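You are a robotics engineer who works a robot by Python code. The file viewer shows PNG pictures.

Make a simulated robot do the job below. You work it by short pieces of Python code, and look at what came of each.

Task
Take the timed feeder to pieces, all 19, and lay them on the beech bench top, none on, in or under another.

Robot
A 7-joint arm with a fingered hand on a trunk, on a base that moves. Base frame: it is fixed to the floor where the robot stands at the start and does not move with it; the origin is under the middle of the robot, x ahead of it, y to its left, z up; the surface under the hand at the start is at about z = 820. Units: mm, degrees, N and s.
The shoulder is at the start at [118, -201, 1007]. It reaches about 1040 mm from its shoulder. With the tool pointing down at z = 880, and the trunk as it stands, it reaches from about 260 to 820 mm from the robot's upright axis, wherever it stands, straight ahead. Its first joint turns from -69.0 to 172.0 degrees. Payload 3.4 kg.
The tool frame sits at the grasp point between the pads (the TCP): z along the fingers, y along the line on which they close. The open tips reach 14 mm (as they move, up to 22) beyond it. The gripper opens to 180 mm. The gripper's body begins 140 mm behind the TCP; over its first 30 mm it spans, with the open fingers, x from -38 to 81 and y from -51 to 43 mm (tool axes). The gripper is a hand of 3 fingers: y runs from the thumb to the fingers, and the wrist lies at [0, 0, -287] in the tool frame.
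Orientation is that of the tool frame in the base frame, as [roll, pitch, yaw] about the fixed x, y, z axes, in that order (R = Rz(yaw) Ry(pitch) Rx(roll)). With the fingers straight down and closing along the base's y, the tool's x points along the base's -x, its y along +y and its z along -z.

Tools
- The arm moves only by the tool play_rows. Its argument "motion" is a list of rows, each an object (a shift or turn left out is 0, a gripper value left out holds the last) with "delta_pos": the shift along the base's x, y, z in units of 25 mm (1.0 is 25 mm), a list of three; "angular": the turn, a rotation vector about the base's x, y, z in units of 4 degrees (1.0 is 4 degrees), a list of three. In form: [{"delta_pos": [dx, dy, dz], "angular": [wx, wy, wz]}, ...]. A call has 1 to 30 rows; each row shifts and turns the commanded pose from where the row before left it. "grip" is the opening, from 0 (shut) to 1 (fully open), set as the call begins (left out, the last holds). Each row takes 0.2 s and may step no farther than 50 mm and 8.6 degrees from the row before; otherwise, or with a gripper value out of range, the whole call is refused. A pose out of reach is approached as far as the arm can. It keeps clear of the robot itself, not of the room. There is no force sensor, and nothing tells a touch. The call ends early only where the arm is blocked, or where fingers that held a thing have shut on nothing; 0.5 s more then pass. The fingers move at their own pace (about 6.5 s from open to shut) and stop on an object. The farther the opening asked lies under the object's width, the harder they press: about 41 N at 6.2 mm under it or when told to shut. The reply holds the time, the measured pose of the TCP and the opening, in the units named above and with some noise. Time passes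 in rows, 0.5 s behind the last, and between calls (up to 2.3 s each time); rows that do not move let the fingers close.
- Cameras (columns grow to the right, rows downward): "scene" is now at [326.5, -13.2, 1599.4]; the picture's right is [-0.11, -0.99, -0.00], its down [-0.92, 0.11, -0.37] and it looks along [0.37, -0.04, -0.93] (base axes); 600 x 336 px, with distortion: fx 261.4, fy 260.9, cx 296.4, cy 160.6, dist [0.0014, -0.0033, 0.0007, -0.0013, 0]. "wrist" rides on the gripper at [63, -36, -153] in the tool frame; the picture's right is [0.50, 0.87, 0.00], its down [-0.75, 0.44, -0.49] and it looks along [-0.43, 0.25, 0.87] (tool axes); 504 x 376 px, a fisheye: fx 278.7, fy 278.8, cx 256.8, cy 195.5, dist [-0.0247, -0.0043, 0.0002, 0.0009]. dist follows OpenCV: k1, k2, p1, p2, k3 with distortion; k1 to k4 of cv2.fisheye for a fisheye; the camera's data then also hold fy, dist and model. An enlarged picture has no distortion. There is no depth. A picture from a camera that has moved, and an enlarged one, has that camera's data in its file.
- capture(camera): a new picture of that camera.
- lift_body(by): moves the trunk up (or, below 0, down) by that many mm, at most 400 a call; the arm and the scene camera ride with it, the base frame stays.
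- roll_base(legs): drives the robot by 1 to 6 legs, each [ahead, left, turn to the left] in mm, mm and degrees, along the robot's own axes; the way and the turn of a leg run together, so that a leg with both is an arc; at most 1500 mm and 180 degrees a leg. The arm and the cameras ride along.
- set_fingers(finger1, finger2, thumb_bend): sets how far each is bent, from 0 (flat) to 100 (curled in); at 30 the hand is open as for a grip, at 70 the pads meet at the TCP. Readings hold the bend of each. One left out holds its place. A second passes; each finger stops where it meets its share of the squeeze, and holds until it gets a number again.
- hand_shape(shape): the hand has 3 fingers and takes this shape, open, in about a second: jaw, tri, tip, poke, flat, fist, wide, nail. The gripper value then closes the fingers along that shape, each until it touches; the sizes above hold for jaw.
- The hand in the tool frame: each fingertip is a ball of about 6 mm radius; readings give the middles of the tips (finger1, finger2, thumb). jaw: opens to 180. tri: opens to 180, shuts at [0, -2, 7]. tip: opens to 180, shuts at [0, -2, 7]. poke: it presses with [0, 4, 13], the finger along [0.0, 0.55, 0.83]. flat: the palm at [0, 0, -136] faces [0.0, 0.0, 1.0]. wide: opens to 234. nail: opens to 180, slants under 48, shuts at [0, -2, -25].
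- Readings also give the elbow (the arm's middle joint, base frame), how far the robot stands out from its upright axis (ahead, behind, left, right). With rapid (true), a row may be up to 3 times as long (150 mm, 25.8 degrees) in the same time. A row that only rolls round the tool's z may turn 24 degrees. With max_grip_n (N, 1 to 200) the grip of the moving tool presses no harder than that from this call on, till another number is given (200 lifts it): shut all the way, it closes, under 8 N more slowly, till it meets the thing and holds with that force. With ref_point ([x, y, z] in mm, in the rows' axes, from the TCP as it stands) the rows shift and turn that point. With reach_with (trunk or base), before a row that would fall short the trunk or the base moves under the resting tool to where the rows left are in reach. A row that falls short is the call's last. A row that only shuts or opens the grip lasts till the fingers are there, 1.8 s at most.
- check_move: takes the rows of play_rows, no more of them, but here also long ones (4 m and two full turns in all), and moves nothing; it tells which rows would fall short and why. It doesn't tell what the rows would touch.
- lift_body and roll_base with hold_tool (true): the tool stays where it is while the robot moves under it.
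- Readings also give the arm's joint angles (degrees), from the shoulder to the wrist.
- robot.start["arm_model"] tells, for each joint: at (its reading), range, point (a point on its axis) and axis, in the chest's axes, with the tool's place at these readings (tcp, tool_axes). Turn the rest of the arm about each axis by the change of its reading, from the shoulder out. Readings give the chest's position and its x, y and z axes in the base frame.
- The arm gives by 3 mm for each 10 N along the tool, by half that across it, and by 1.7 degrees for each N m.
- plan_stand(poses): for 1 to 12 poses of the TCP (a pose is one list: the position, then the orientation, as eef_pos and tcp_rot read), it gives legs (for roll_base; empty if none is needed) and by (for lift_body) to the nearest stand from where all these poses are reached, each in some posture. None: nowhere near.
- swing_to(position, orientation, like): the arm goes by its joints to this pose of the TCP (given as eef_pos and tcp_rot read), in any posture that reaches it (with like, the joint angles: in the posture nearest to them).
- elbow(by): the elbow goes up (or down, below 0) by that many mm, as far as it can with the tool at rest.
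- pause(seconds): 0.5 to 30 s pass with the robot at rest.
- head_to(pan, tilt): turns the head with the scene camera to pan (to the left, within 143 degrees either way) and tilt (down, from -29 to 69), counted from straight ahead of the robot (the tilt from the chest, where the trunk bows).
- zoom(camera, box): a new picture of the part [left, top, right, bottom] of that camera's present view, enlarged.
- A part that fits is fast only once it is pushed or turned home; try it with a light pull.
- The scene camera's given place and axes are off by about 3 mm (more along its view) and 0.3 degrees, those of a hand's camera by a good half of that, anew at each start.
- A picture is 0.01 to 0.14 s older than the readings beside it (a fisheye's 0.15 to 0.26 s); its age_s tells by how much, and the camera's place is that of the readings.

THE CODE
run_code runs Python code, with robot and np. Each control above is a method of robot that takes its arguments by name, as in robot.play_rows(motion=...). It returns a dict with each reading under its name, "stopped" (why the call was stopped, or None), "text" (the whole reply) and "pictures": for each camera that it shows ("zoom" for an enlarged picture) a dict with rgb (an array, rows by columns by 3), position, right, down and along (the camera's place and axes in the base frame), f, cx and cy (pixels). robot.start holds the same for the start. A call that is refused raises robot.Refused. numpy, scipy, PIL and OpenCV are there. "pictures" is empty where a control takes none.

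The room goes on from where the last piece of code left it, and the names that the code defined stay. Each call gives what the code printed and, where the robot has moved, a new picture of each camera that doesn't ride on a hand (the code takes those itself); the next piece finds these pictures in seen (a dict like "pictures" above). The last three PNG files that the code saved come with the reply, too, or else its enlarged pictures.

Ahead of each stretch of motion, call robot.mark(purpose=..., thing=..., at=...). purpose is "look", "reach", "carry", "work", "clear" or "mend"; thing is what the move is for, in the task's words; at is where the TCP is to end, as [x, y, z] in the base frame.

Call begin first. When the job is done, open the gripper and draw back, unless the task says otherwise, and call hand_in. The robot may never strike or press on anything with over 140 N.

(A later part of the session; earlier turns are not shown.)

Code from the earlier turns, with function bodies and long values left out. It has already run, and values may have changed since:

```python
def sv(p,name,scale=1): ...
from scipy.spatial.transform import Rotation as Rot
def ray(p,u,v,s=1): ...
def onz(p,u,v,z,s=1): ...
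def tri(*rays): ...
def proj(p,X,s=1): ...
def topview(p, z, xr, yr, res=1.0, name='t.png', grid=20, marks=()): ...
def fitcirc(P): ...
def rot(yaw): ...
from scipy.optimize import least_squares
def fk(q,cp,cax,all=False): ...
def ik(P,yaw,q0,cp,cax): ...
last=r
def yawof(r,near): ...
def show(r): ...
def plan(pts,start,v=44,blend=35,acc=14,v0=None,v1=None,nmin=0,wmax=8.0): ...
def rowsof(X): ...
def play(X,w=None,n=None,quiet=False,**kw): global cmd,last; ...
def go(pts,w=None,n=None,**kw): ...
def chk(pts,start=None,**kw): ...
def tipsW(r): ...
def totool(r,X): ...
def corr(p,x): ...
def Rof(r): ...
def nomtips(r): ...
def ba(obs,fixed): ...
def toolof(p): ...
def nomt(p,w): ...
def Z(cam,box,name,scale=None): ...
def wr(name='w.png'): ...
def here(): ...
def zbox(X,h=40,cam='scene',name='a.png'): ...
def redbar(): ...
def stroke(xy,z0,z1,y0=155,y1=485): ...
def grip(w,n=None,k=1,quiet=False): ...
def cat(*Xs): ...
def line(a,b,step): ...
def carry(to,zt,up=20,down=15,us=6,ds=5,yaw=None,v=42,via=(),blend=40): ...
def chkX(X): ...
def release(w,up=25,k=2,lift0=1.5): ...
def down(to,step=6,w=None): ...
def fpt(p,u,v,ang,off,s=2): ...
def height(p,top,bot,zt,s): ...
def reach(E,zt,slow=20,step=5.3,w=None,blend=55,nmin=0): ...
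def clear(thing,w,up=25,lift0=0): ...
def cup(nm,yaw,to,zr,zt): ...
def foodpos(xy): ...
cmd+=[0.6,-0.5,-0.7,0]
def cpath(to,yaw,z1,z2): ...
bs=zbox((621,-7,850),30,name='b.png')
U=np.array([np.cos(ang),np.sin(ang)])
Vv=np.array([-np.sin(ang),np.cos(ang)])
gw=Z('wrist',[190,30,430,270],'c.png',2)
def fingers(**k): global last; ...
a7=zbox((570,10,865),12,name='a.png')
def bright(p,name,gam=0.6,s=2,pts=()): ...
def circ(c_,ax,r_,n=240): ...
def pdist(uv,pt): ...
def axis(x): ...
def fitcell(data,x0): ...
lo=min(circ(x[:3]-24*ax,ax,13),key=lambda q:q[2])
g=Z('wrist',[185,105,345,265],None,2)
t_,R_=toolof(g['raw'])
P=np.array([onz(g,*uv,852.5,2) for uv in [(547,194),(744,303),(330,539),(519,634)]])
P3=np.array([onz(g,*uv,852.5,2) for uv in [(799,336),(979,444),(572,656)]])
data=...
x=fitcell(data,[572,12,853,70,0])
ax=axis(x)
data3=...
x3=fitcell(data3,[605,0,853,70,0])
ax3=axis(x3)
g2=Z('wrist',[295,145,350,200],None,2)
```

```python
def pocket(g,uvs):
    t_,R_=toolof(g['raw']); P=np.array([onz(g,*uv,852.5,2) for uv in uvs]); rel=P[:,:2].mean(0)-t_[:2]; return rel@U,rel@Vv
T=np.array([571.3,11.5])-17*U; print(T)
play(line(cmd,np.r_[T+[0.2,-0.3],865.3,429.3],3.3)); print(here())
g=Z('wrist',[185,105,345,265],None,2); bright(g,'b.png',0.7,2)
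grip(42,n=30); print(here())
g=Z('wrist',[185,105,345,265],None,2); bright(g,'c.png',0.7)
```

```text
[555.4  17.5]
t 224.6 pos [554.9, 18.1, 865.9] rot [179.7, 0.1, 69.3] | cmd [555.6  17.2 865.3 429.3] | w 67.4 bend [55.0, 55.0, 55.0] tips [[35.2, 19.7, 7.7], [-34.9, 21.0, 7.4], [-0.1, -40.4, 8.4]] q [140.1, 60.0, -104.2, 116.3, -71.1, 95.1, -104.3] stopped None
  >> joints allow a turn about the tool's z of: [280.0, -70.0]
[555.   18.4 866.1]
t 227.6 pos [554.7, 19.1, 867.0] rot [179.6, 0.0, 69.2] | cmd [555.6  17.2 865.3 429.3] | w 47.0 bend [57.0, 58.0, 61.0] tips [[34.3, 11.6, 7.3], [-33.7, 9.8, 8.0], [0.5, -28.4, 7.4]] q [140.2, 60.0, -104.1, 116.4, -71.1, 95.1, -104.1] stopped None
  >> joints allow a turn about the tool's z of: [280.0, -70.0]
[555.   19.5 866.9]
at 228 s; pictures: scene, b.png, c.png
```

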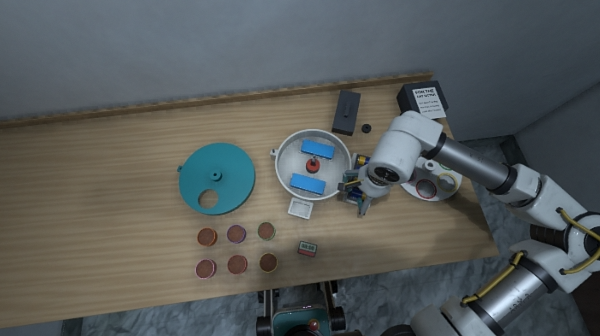

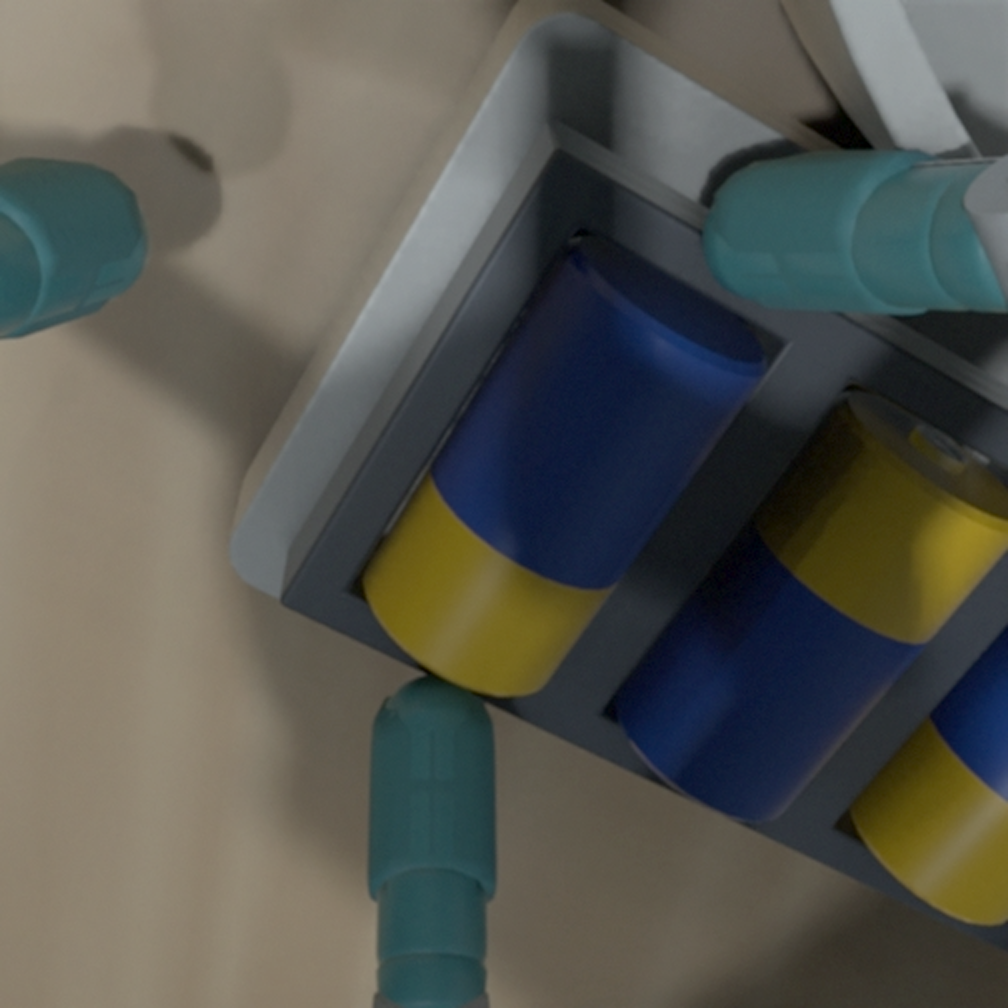

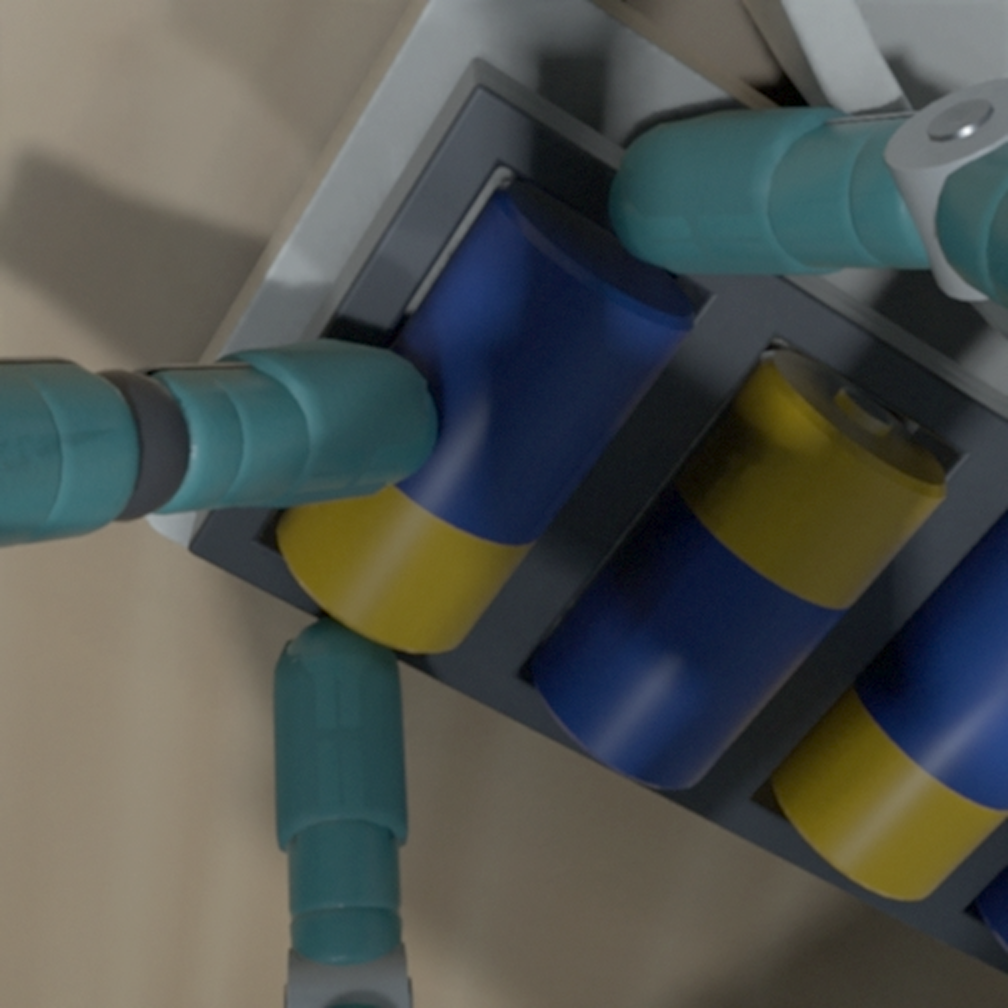

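```python
for z in (850,852.5,855,857.5):
    FL,FR,BR=[onz(gw,*uv,z,2) for uv in [(203,412),(76,649),(553,884)]]
    a_,b_,c_,d_=[onz(bs,*uv,z,1.6) for uv in [(347,447),(537,491),(598,92),(421,51)]]
    print(z,'wrist',np.linalg.norm(FL-FR),np.linalg.norm(BR-FR),np.linalg.norm(BR-FL),'now',np.linalg.norm(onz(g,479,85,z,2)-onz(g,188,549,z,2)),'scene',np.linalg.norm(a_-b_),np.linalg.norm(c_-b_),np.linalg.norm(c_-a_))
g=Z('wrist',[185,105,345,265],None,2); bright(g,'c.png',0.7)
a7=zbox((575,12,860),14,name=None); bright(a7,'a.png',0.7,1.6)
print(robot.check_move(motion=[{'delta_pos':[0,0,0]}])['text'])
```

```text
850 wrist 63.52248448020965 147.92831625220347 160.40523344402902 now 64.16347521257072 scene 63.29569445486782 147.07282803450684 160.84618362177406
852.5 wrist 62.69790111614494 146.0080634526822 158.32301817664492 now 63.22152403352023 scene 63.08550914407421 146.5844449251034 160.31206348318233
855 wrist 61.873317752080254 144.0878106531609 156.24080290926082 now 62.27957285446981 scene 62.87532383328069 146.09606181569995 159.7779433445905
857.5 wrist 61.04873438801554 142.1675578536396 154.15858764187672 now 61.3376216754194 scene 62.66513852248714 145.6076787062964 159.2438232059986
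every row is in reach
fingertips at the last pose, as now bent (base frame): [[578.0, 46.0, 857.0], [552.0, -16.0, 857.0], [528.0, 28.0, 857.0]]
at 228 s; pictures: scene, c.png, a.png
```

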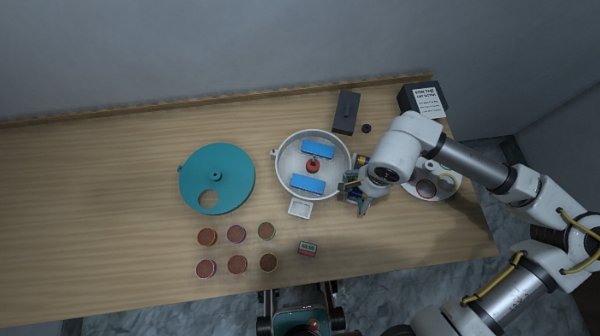

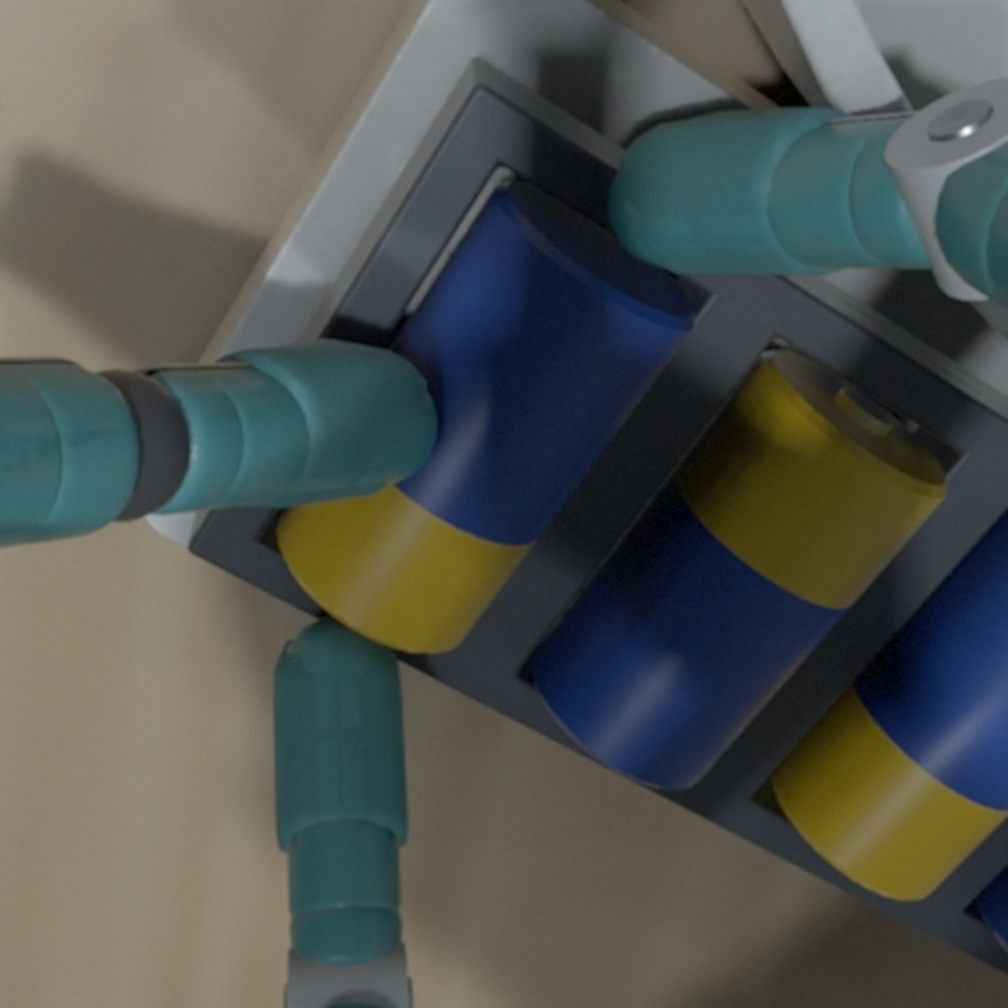

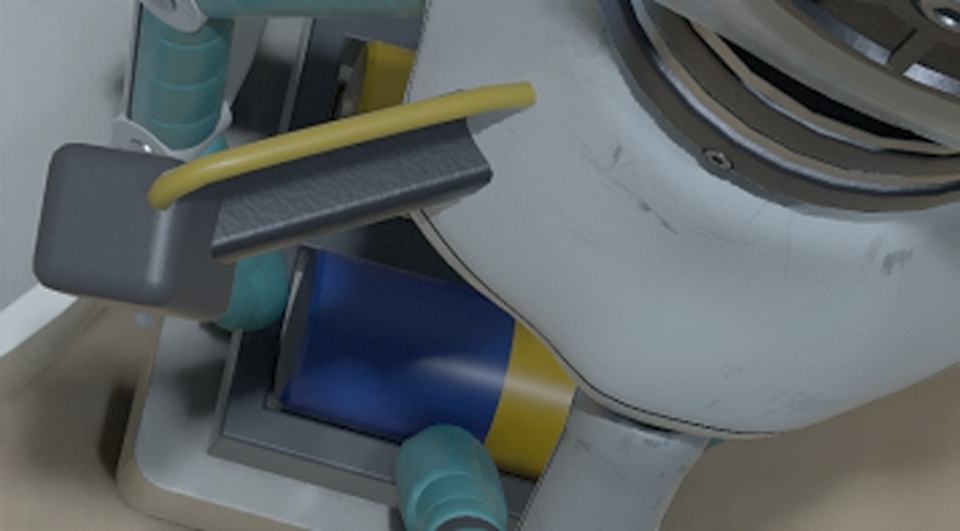

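```python
FL,FR=onz(g,479,85,852.5,2),onz(g,188,549,852.5,2)
Vv=(FL-FR)[:2]/np.linalg.norm((FL-FR)[:2]); U=np.array([Vv[1],-Vv[0]]); av=np.degrees(np.arctan2(Vv[1],Vv[0]))
C4=(FL+FR)[:2]/2+19.8*U; print(av,C4)
T=C4-27.5*Vv; yaw=av+270
c1=cmd+[0,0,1,0]
X=cat(line(cmd,c1,0.25),plan([c1+[0,0,26,0],(*T,893,yaw)],c1,v0=5,acc=12,blend=8,v=44)); assert chkX(X)
robot.mark(purpose='mend',thing='first battery of the timed feeder',at=[*map(float,T),869])
play(X,w=110,n=20); print(here())
g=Z('wrist',[135,55,375,295],None,2); bright(g,'c.png',0.7)
a7=zbox((575,12,870),22,name=None); bright(a7,'a.png',0.7,1.6)
```

```text
67.21229151850233 [561.   17.3]
22 rows: every row is in reach
t 233.3 pos [551.0, -6.4, 891.1] rot [179.7, 0.2, -22.8] | cmd [550.3  -8.1 893.  337.2] | w 110.3 bend [45.0, 45.0, 46.0] tips [[52.9, 31.1, 7.4], [-52.8, 31.0, 6.9], [0.0, -61.3, 7.6]] q [151.4, 62.0, -112.9, 114.9, -67.0, 96.2, -17.3] stopped None
  >> joints allow a turn about the tool's z of: [190.0, -150.0]
[551.   -6.9 891.5]
at 233 s; pictures: scene, c.png, a.png
```

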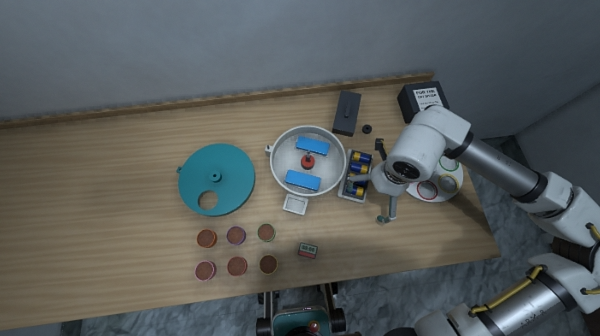

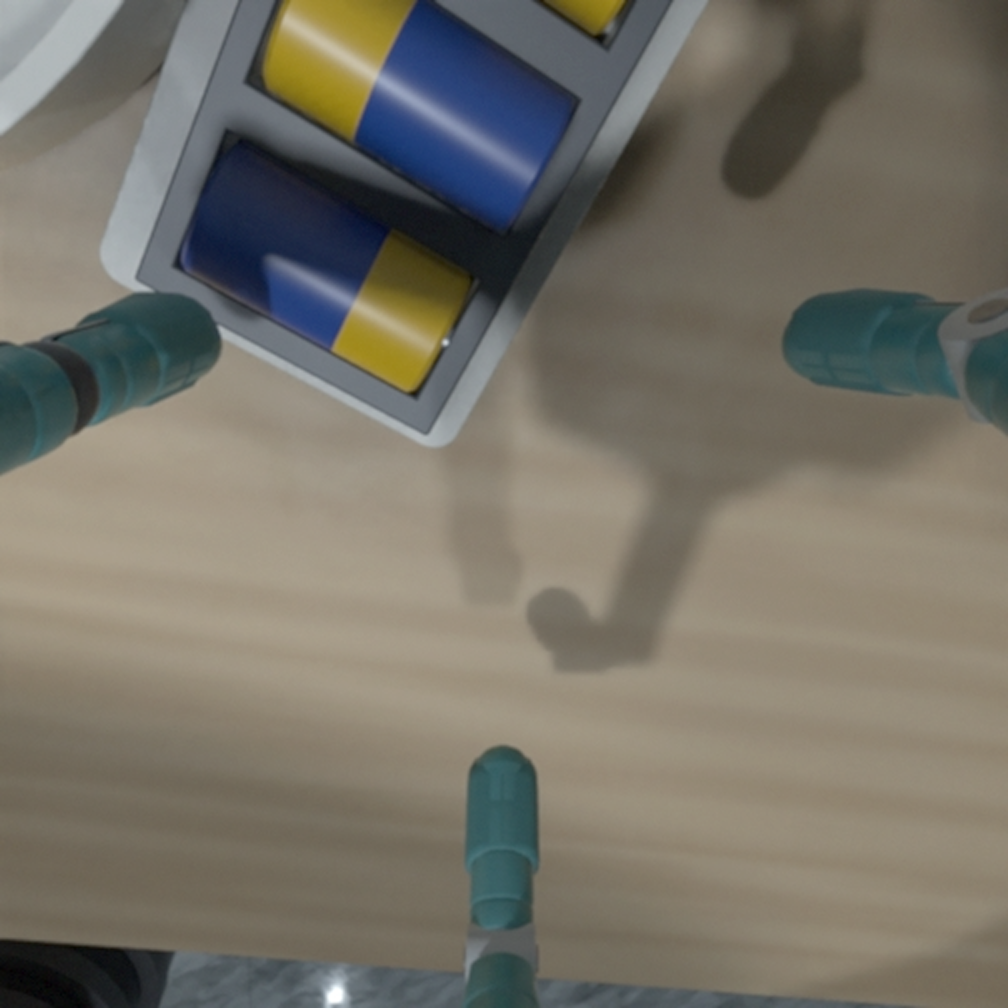

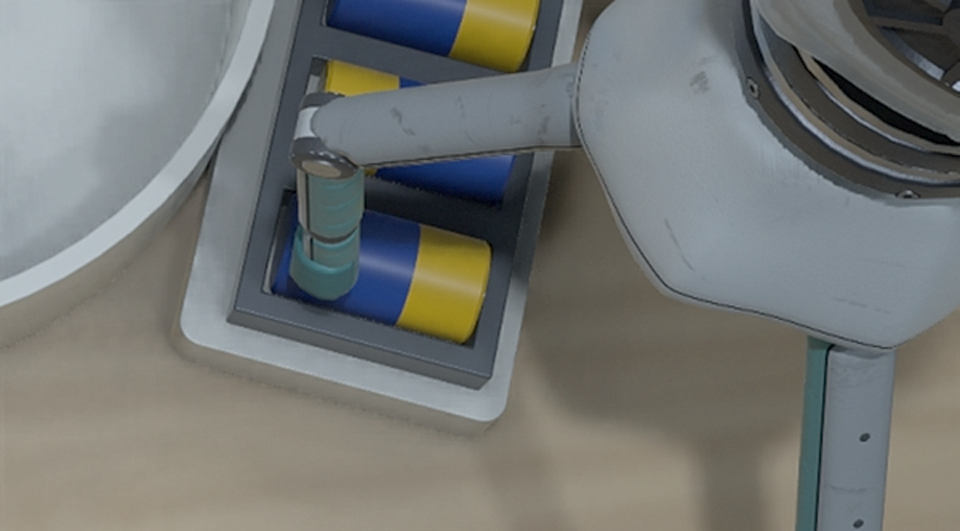

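```python
t_,R_=toolof(g['raw']); print(t_)
def frame(g,uvs,z=852.5):
    global U,Vv,av
    P=np.array([onz(g,*uv,z,2) for uv in uvs])[:,:2]  # inner-back, outer-back, inner-front, outer-front
    d=P[0]+P[2]-P[1]-P[3]; Vv=d/np.linalg.norm(d); U=np.array([Vv[1],-Vv[0]]); av=np.degrees(np.arctan2(Vv[1],Vv[0]))
    t_,R_=toolof(g['raw']); C=P.mean(0); print('centre',C,'dir',av,'size',np.linalg.norm(d)/2,(P[0]+P[1]-P[2]-P[3])@U/2,'rel u,v',(C-t_[:2])@U,(C-t_[:2])@Vv); return C
C4=frame(g,[(226,129),(484,278),(173,266),(417,402)])
print('scene',np.mean([onz(a7,*uv,852.5,1.6) for uv in [(286,189),(473,349)]],0))
wp=wr('w.png')
print('tip',fpt(g,185,335,-90,0),'joint',fpt(g,72,385,-90,0), 'f1',fpt(g,819,342,30,0),fpt(g,991,310,30,8))
rim=np.array([onz(g,*uv,869,2) for uv in [(0,133),(45,95),(90,45),(122,0)]]); print((rim[:,:2]-C4)@U,(rim[:,:2]-C4)@Vv)
print(robot.check_move(motion=[{'delta_pos':[0,0,0]}])['text'],tipsW(last))
```

```text
[551.   -7.4 891.9]
centre [581.2  29.6] dir 67.18214812704679 size 52.28691949076027 27.629071371910452 rel u,v 13.403417713889738 45.82730992612882
scene [581.1  32.5 852.5]
tip (np.float64(60.8), np.float64(10.2)) joint (np.float64(65.9), np.float64(-25.4)) f1 (np.float64(60.5), np.float64(7.2)) (np.float64(75.0), np.float64(-31.1))
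[-2.2  6.9 17.2 25.5] [54.7 49.9 45.9 43.5]
every row is in reach
fingertips at the last pose, as now bent (base frame): [[587.0, -57.0, 886.0], [489.0, -16.0, 886.0], [574.0, 48.0, 886.0]] [[587.7 -55.6 883.7]
 [490.3 -14.5 884.5]
 [574.7  50.1 883.2]]
at 233 s; pictures: scene, w.png
```

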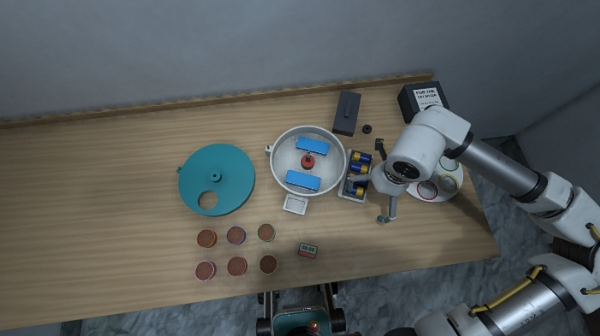

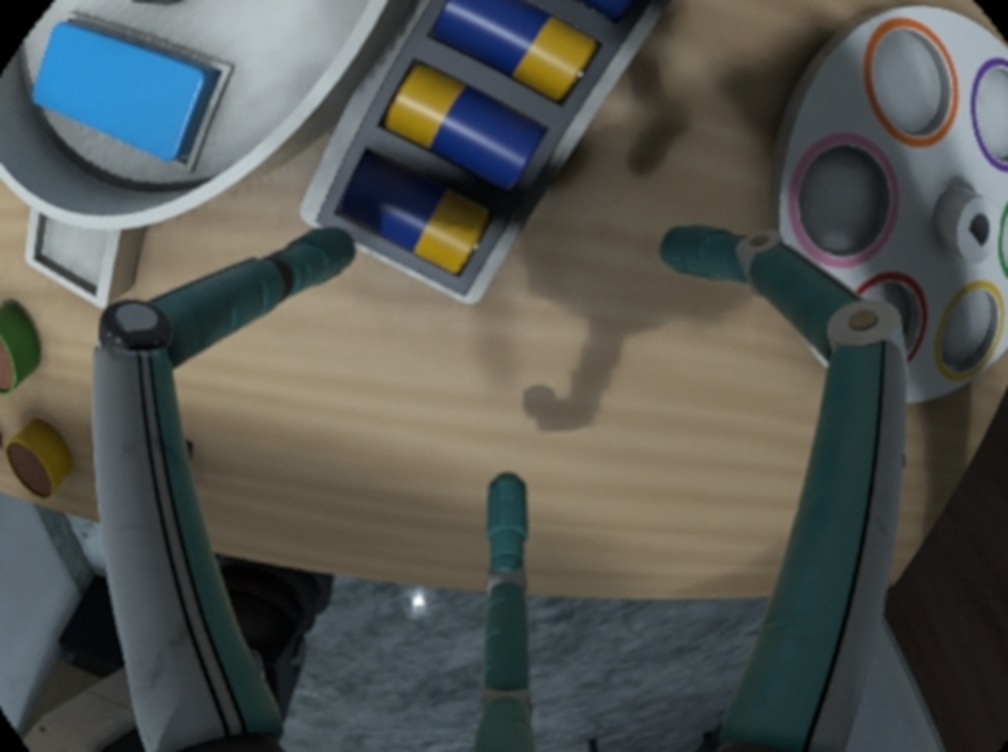

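```python
def shut(n,w=0):
    global cmd
    try: grip(w,n=n)
    except RuntimeError as ex:
        if 'left the tool' not in str(ex): raise
        cmd[:3]=here()
    print(here())
T=cmd[:2]+13.4*U+18.3*Vv
A=np.r_[T,884,cmd[3]]; E=np.r_[T,867.4,cmd[3]]
robot.mark(purpose='mend',thing='first battery of the timed feeder',at=[*map(float,T),868])
play(cat(plan([A+[0,0,6,0],A],cmd,v=10,acc=6,v1=4,blend=5),line(A,E,3.4))); print(here())
g=Z('wrist',[135,75,315,255],None,2); bright(g,'c.png',0.7)
a7=zbox((*C4,860),14,name=None); bright(a7,'a.png',0.7,1.6)
```

```text
t 235.4 pos [568.9, 3.1, 867.5] rot [179.7, 0.1, -22.8] | cmd [569.8   3.6 867.4 337.2] | w 110.3 bend [45.0, 45.0, 45.0] tips [[52.9, 31.1, 7.4], [-52.8, 31.0, 6.9], [0.0, -61.3, 7.6]] q [148.7, 59.5, -114.7, 113.5, -68.9, 92.2, -17.3] stopped None
  >> joints allow a turn about the tool's z of: [190.0, -150.0]
[569.4   4.  867.6]
at 235 s; pictures: scene, c.png, a.png
```

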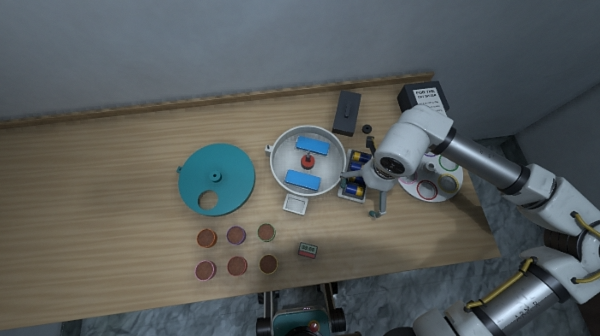

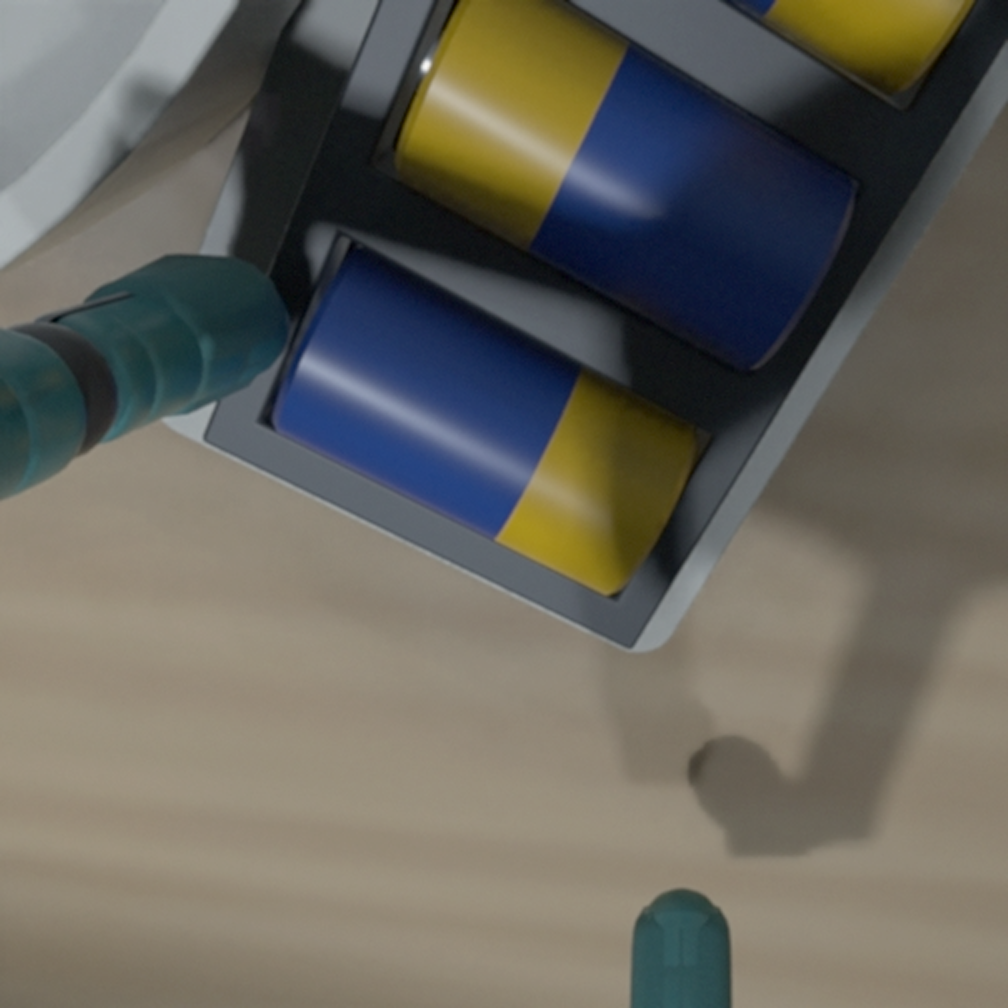

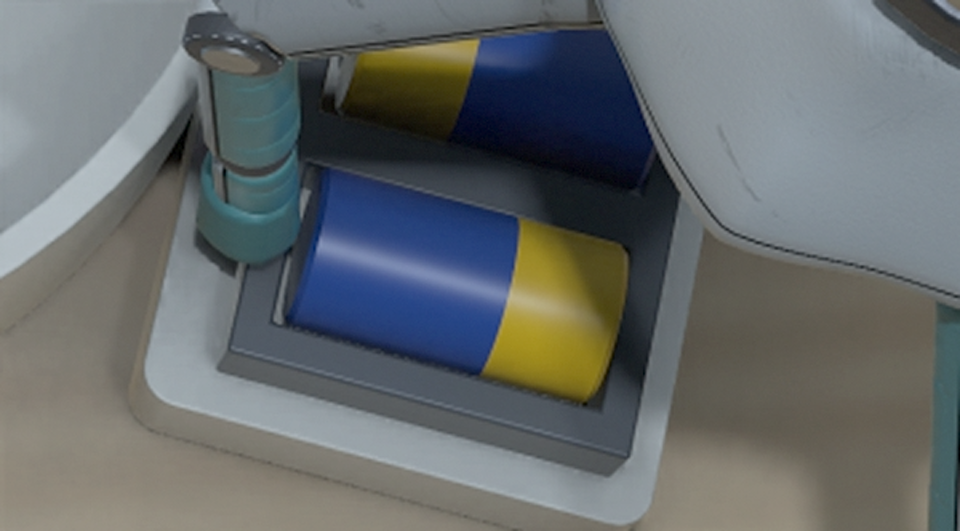

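```python
C4=frame(g,[(338,232),(712,435),(256,422),(615,602)])
def shut(n,d=(0,0,0),rows=23,w=0):
    global cmd
    c1=cmd+np.r_[d,0]
    try: play(np.array([cmd]+[c1]*rows),w=w,n=n)
    except RuntimeError as ex:
        if 'left the tool' not in str(ex): raise
        cmd[:3]=here()
    print(here())
shut(12,(0,0,1.2))
g=Z('wrist',[155,85,305,235],None,2); bright(g,'c.png',0.7)
a7=zbox((*C4,860),14,name=None); bright(a7,'a.png',0.7,1.6)
```

```text
centre [581.3  31.3] dir 67.67023786134985 size 51.66652555446512 27.219876193698735 rel u,v 0.37282284995280074 28.804400956047207
t 240.1 pos [570.1, 4.4, 868.6] rot [179.7, 0.1, -22.8] | cmd [569.8   3.6 868.6 337.2] | w 49.6 bend [71.0, 70.0, 48.0] tips [[2.7, 0.9, 4.8], [-4.5, 3.3, 7.4], [0.3, -55.5, 6.8]] q [148.7, 59.4, -114.6, 113.5, -68.9, 92.2, -17.3] stopped None
  >> joints allow a turn about the tool's z of: [190.0, -150.0]
[569.6   4.2 868.4]
at 240 s; pictures: scene, c.png, a.png
```

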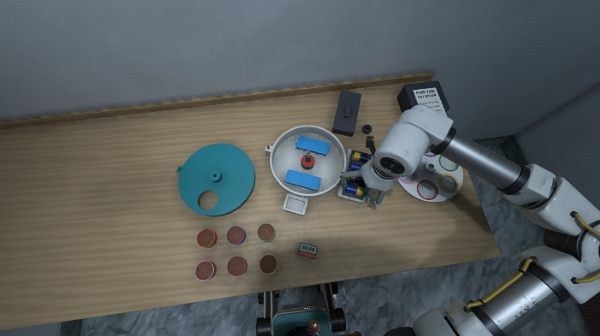

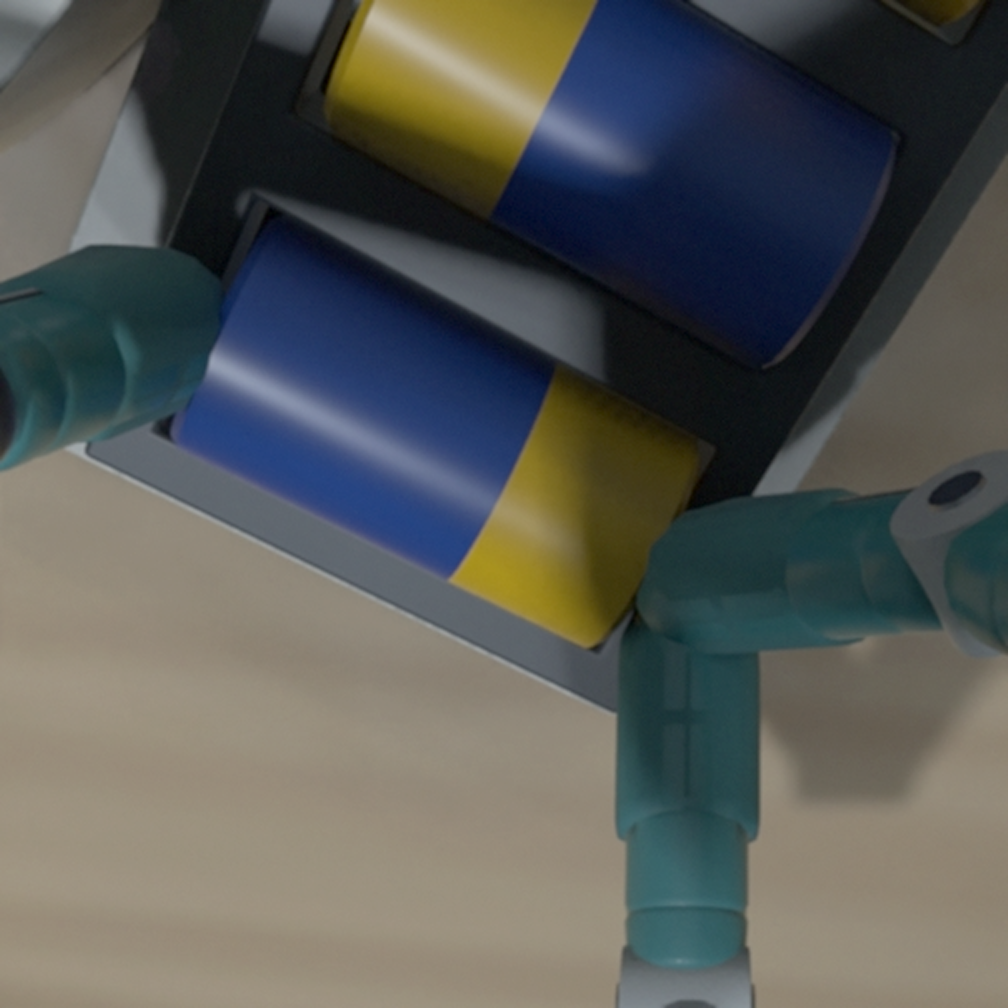

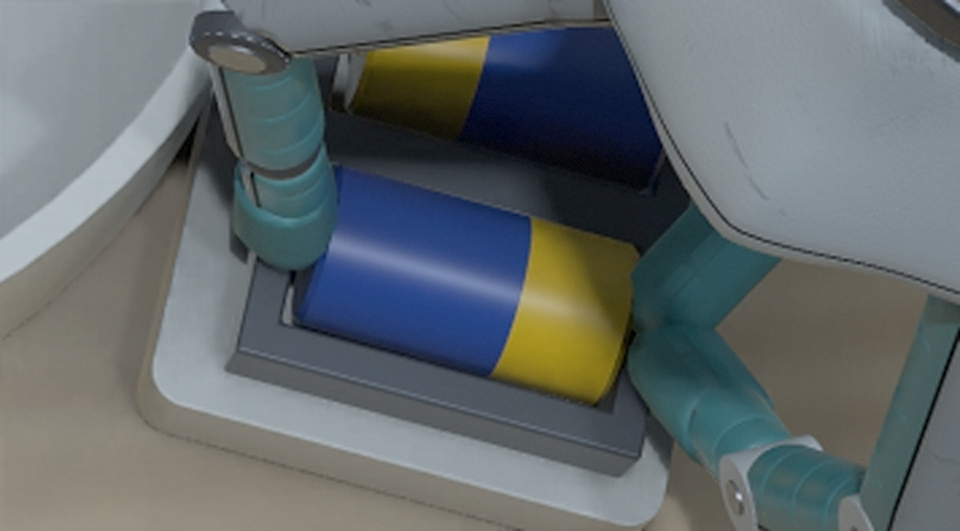

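```python
robot.mark(purpose='carry',thing='first battery of the timed feeder',at=[570,4,893])
play(line(cmd,cmd+np.r_[0.7*Vv,9,0],2.3)); print(here())
g=Z('wrist',[155,85,305,235],None,2); bright(g,'c.png',0.7)
a7=zbox((*C4,860),14,name=None); bright(a7,'a.png',0.7,1.6)
```

```text
t 241.3 pos [570.2, 5.4, 877.0] rot [179.7, 0.1, -22.8] | cmd [570.    4.2 877.6 337.2] | w 48.2 bend [71.0, 71.0, 48.0] tips [[3.8, 1.6, 5.9], [-4.2, 3.0, 6.9], [0.6, -54.6, 6.9]] q [149.1, 59.0, -113.9, 112.9, -68.1, 93.1, -17.3] stopped None
  >> joints allow a turn about the tool's z of: [190.0, -150.0]
[570.6   5.5 876.7]
at 241 s; pictures: scene, c.png, a.png
```

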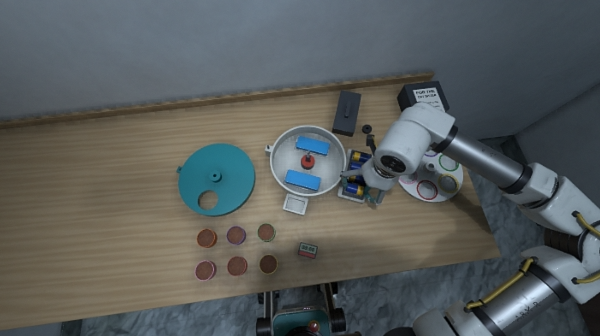

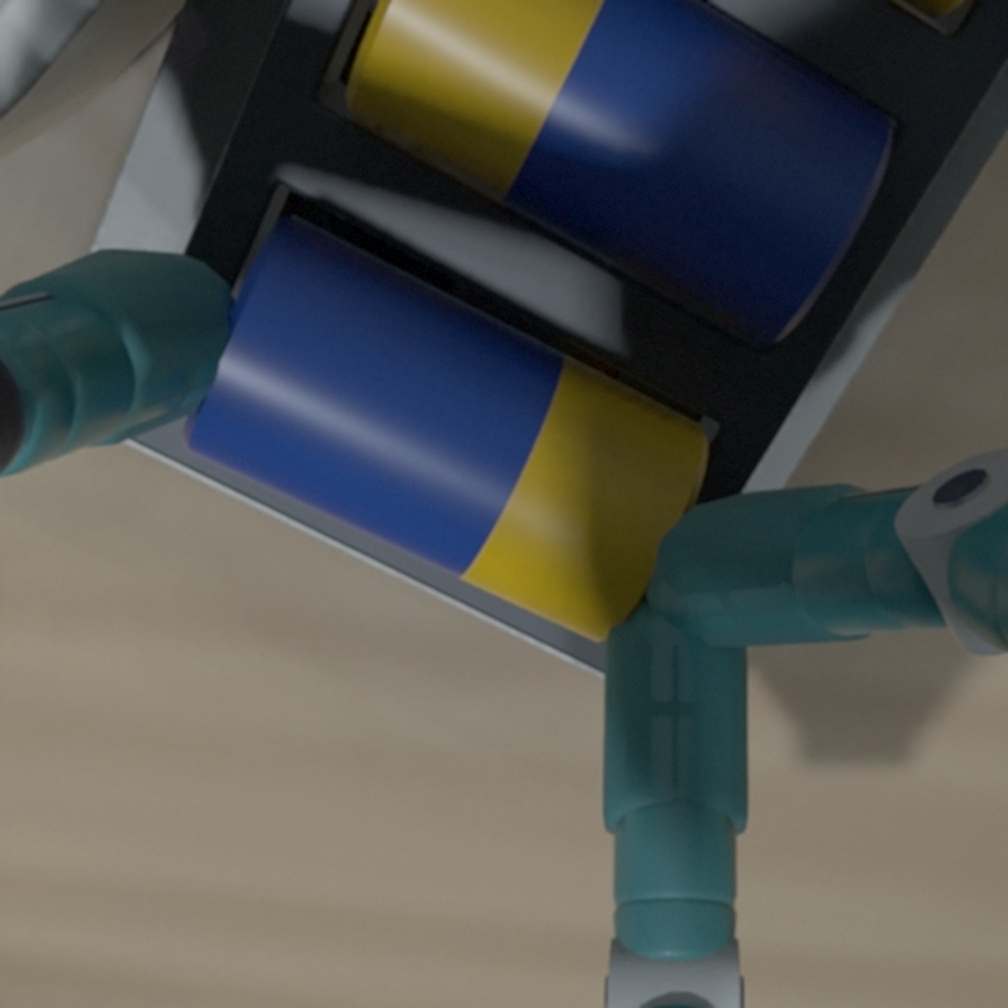

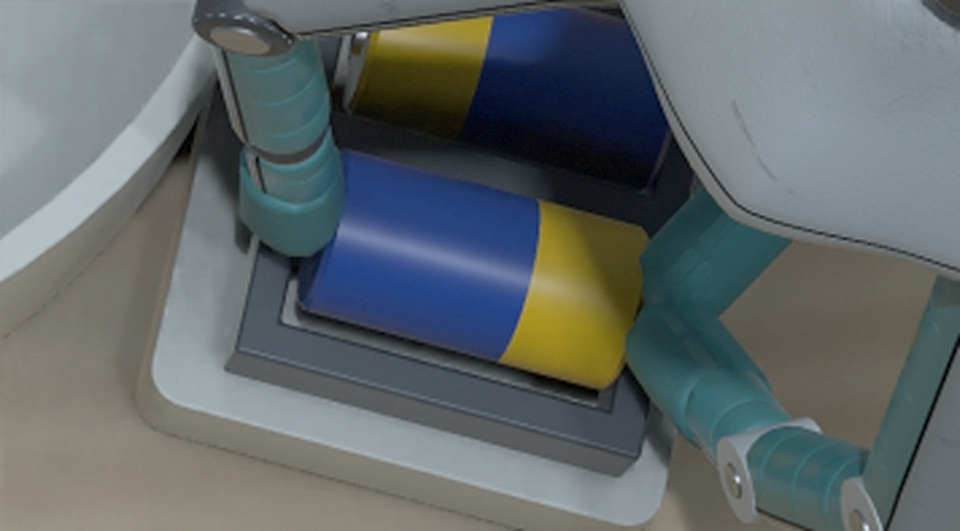

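```python
def cellpath(to,zt=898,yaw=270,z=846):
    A=cmd.copy(); A[2]=888
    B=np.r_[to,z+12,yaw]; E=np.r_[to,z,yaw]
    return cat(line(cmd,A,4),plan([(A[0],A[1],zt+4,A[3]),(*to,zt-10,yaw),B],A,v=28,v0=7,v1=7,acc=8,blend=18),line(B,E,3))
X=cellpath((420,-70)); assert chkX(cat(X,line(X[-1],X[-1]+[0,0,45,0],45)))
robot.mark(purpose='carry',thing='first battery of the timed feeder',at=[420,-70,846])
play(X); print(here())
g=Z('wrist',[155,85,305,235],None,2); bright(g,'c.png',0.7,1.5)
a7=zbox((440,-70,835),16,name=None); bright(a7,'a.png',0.7,1.6)
bs=zbox((630,10,852),22,name=None); bright(bs,'b.png',0.7,1.6)
```

```text
21 rows: every row is in reach
t 245.8 pos [419.6, -69.3, 846.2] rot [179.6, 0.1, -90.1] | cmd [420. -70. 846. 270.] | w 48.3 bend [71.0, 71.0, 48.0] tips [[3.8, 1.6, 5.9], [-4.5, 2.2, 6.5], [0.6, -54.6, 6.9]] q [150.9, 86.9, -107.1, 135.5, -70.5, 105.6, 50.8] stopped None
  >> joints allow a turn about the tool's z of: [120.0, -220.0]
[419.9 -69.  846.5]
at 246 s; pictures: scene, c.png, a.png, b.png
```

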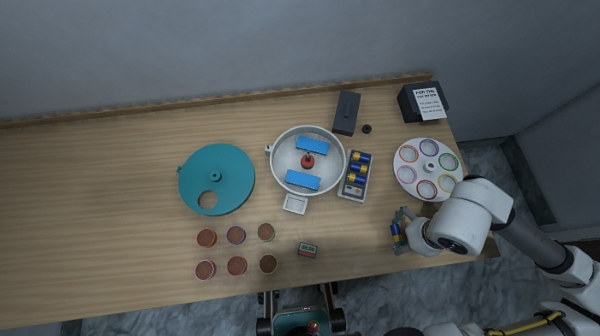

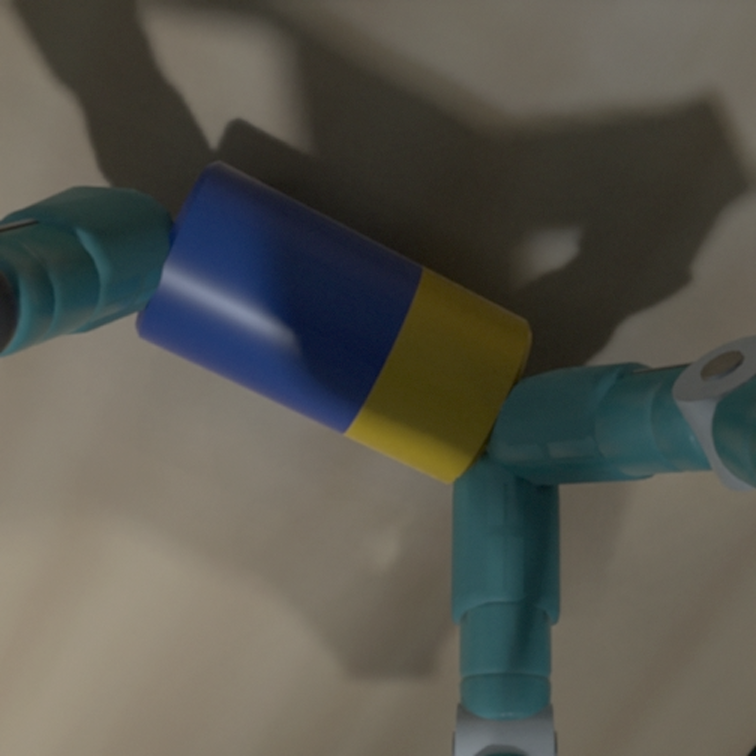

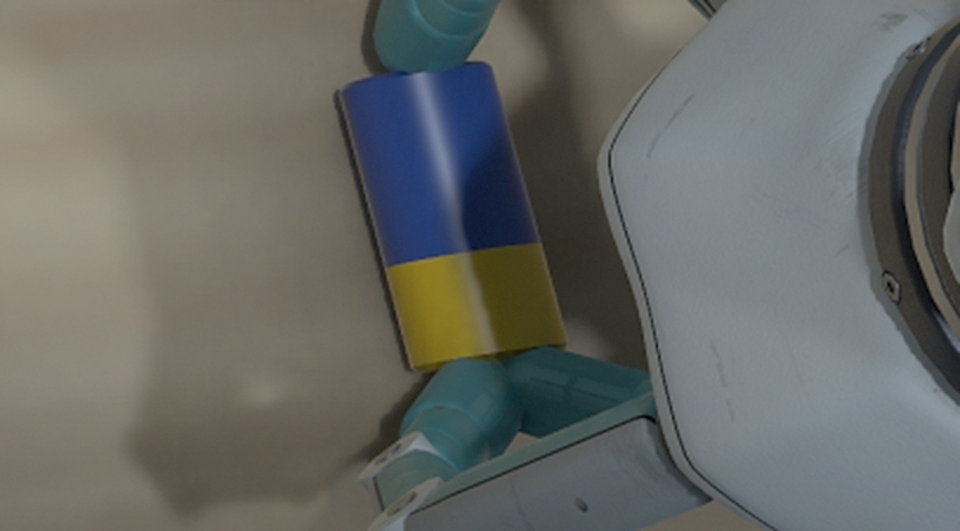

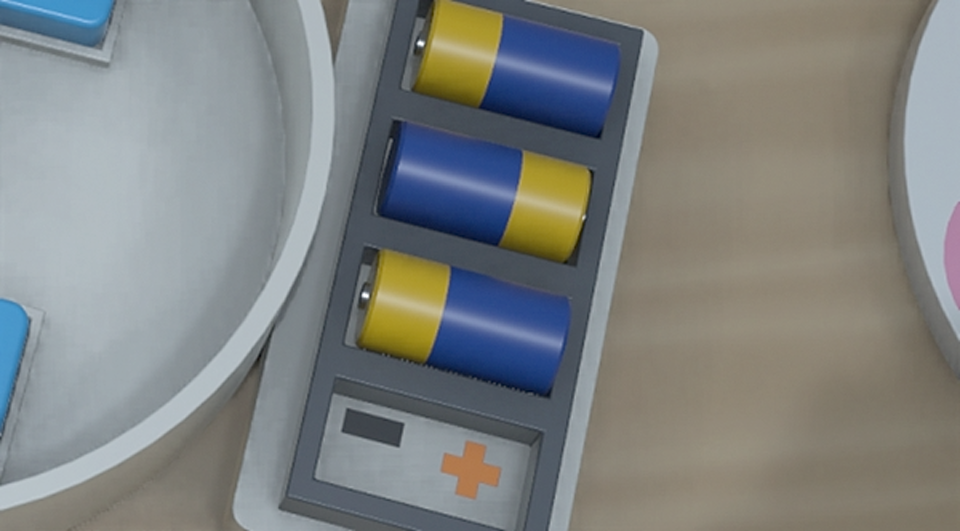

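```python
def cellrelease(th,w):
    robot.mark(purpose='clear',thing=th,at=[float(x) for x in cmd[:3]+[3,0,25]])
    c1=cmd+[0,0,-0.8,0]; c2=c1+[3,0,1.5,0]
    X=cat(line(cmd,c1,0.2),line(c1,c2,1.7),plan([c2+[0,0,24,0]],c2,v0=5,acc=8,v1=12))
    play(X,w=w)
cellrelease('first battery of the timed feeder',103)
C4=np.array([581.3,31.3])-1.7*Vv
C3=C4+35.8*U; T=C3-27.7*Vv
robot.mark(purpose='reach',thing='second battery of the timed feeder',at=[*map(float,T),868])
reach((*T,883,av+270),905,slow=8,step=4,blend=20)
g=Z('wrist',[135,75,315,255],None,2); bright(g,'c.png',0.7)
a7=zbox((440,-70,835),25,name=None); bright(a7,'a.png',0.7,1)
```

```text
t 249.3 pos [421.5, -70.1, 870.0] rot [179.6, 0.1, -90.1] | cmd [423.  -70.  870.7 270. ] | w 103.1 bend [47.0, 47.0, 47.0] tips [[50.2, 28.9, 7.0], [-49.7, 29.4, 7.1], [0.3, -57.6, 7.9]] q [151.9, 85.1, -104.6, 133.3, -67.6, 107.8, 51.1] stopped None
  >> joints allow a turn about the tool's z of: [120.0, -220.0]
15 rows: every row is in reach
t 252.7 pos [603.1, -10.9, 882.5] rot [179.3, 0.2, -22.3] | cmd [603.2  -9.5 883.  337.7] | w 103.1 bend [47.0, 47.0, 47.0] tips [[50.2, 28.9, 7.0], [-49.7, 29.4, 7.1], [0.3, -57.6, 7.9]] q [139.6, 58.8, -103.1, 106.1, -72.0, 98.8, -21.1] stopped None
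  >> joints allow a turn about the tool's z of: [200.0, -150.0]
at [603.3 -10.4 883.2]
at 253 s; pictures: scene, c.png, a.png
```

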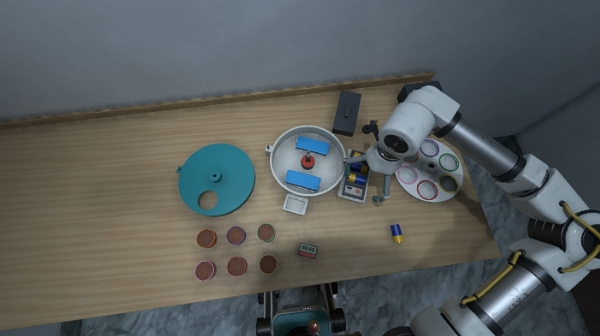

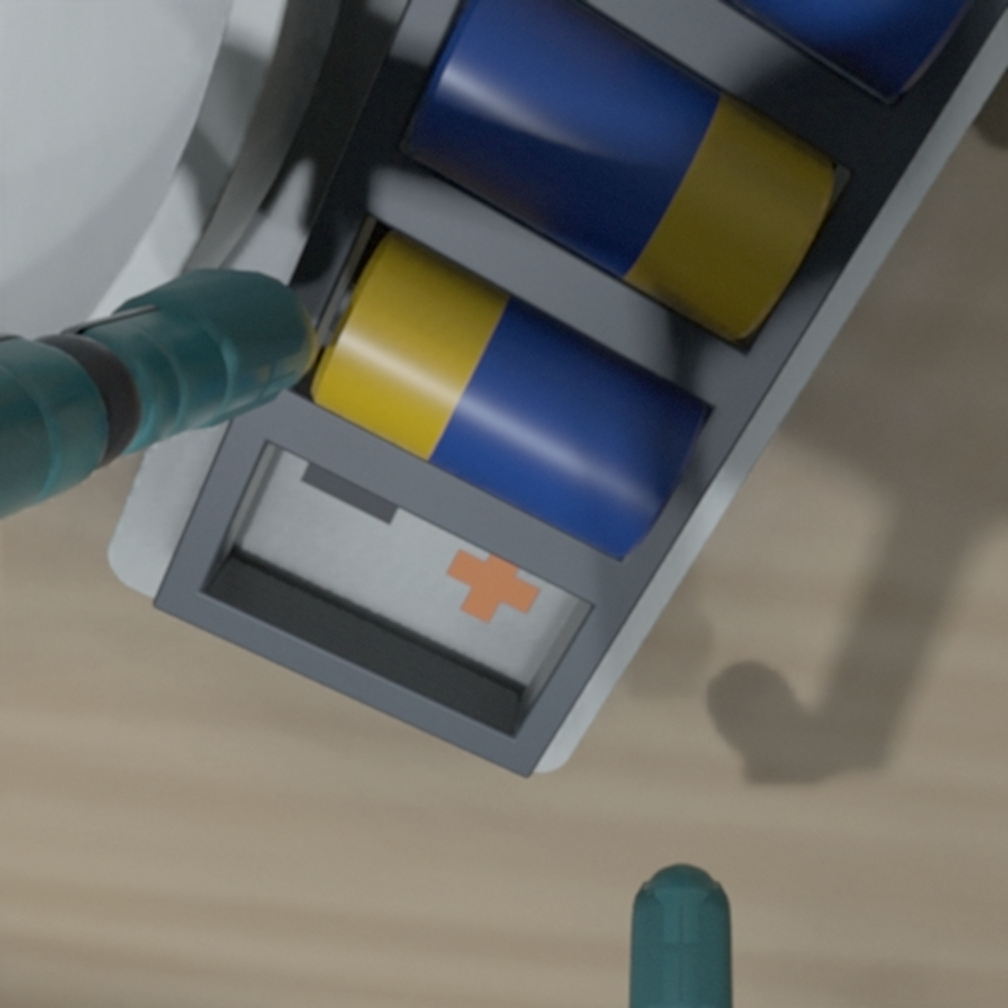

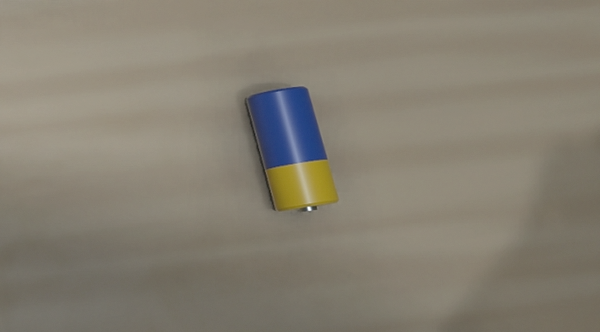

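```python
C3=frame(g,[(369,214),(715,409),(291,392),(622,562)])
t_,R_=toolof(g['raw']); print(t_,Rot.from_matrix(R_).as_euler('xyz',degrees=True))
rim=np.array([onz(g,*uv,869,2) for uv in [(180,272),(212,220),(245,150),(270,80),(289,0)]]); print('rim',(rim[:,:2]-C3)@U,(rim[:,:2]-C3)@Vv)
for nm,uv,z in [('face',(341,331),864),('outer face',(672,497),864),('thumb ball',(266,337),875.5)]:
    P=onz(g,*uv,z,2); print(nm,(P[:2]-C3)@U,(P[:2]-C3)@Vv)
th_=nomt(g['raw'],103.1)[2]; print('thumb nominal',(th_[:2]-C3)@U,(th_[:2]-C3)@Vv,th_[2],proj(g,th_,2))
C4m=frame(g,[(266,439),(595,604),(200,591),(517,739)])
```

```text
centre [613.2  15.9] dir 67.7959734085192 size 52.04629801089411 27.163592400903212 rel u,v -0.8627806979014598 27.566833378911024
[603.6  -9.9 883.9] [179.4   0.1 -22.2]
rim [ 0.7  8.4 17.7 26.1 34.8] [41.5 40.3 39.7 40.  41.1]
face 1.8867807897290367 22.39890110792864
outer face 3.2369385853555306 -25.068568784672916
thumb ball 1.0041008728025562 28.907989057075742
thumb nominal 0.8358755687287802 29.9048947877851 876.2783582531061 [[255.7 335.9]]
centre [580.5  29.4] dir 67.88479160417359 size 52.453791495581285 27.34639705364113 rel u,v -36.19977717663125 27.781887802100847
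at 253 s; pictures: none, as the robot has not moved
```

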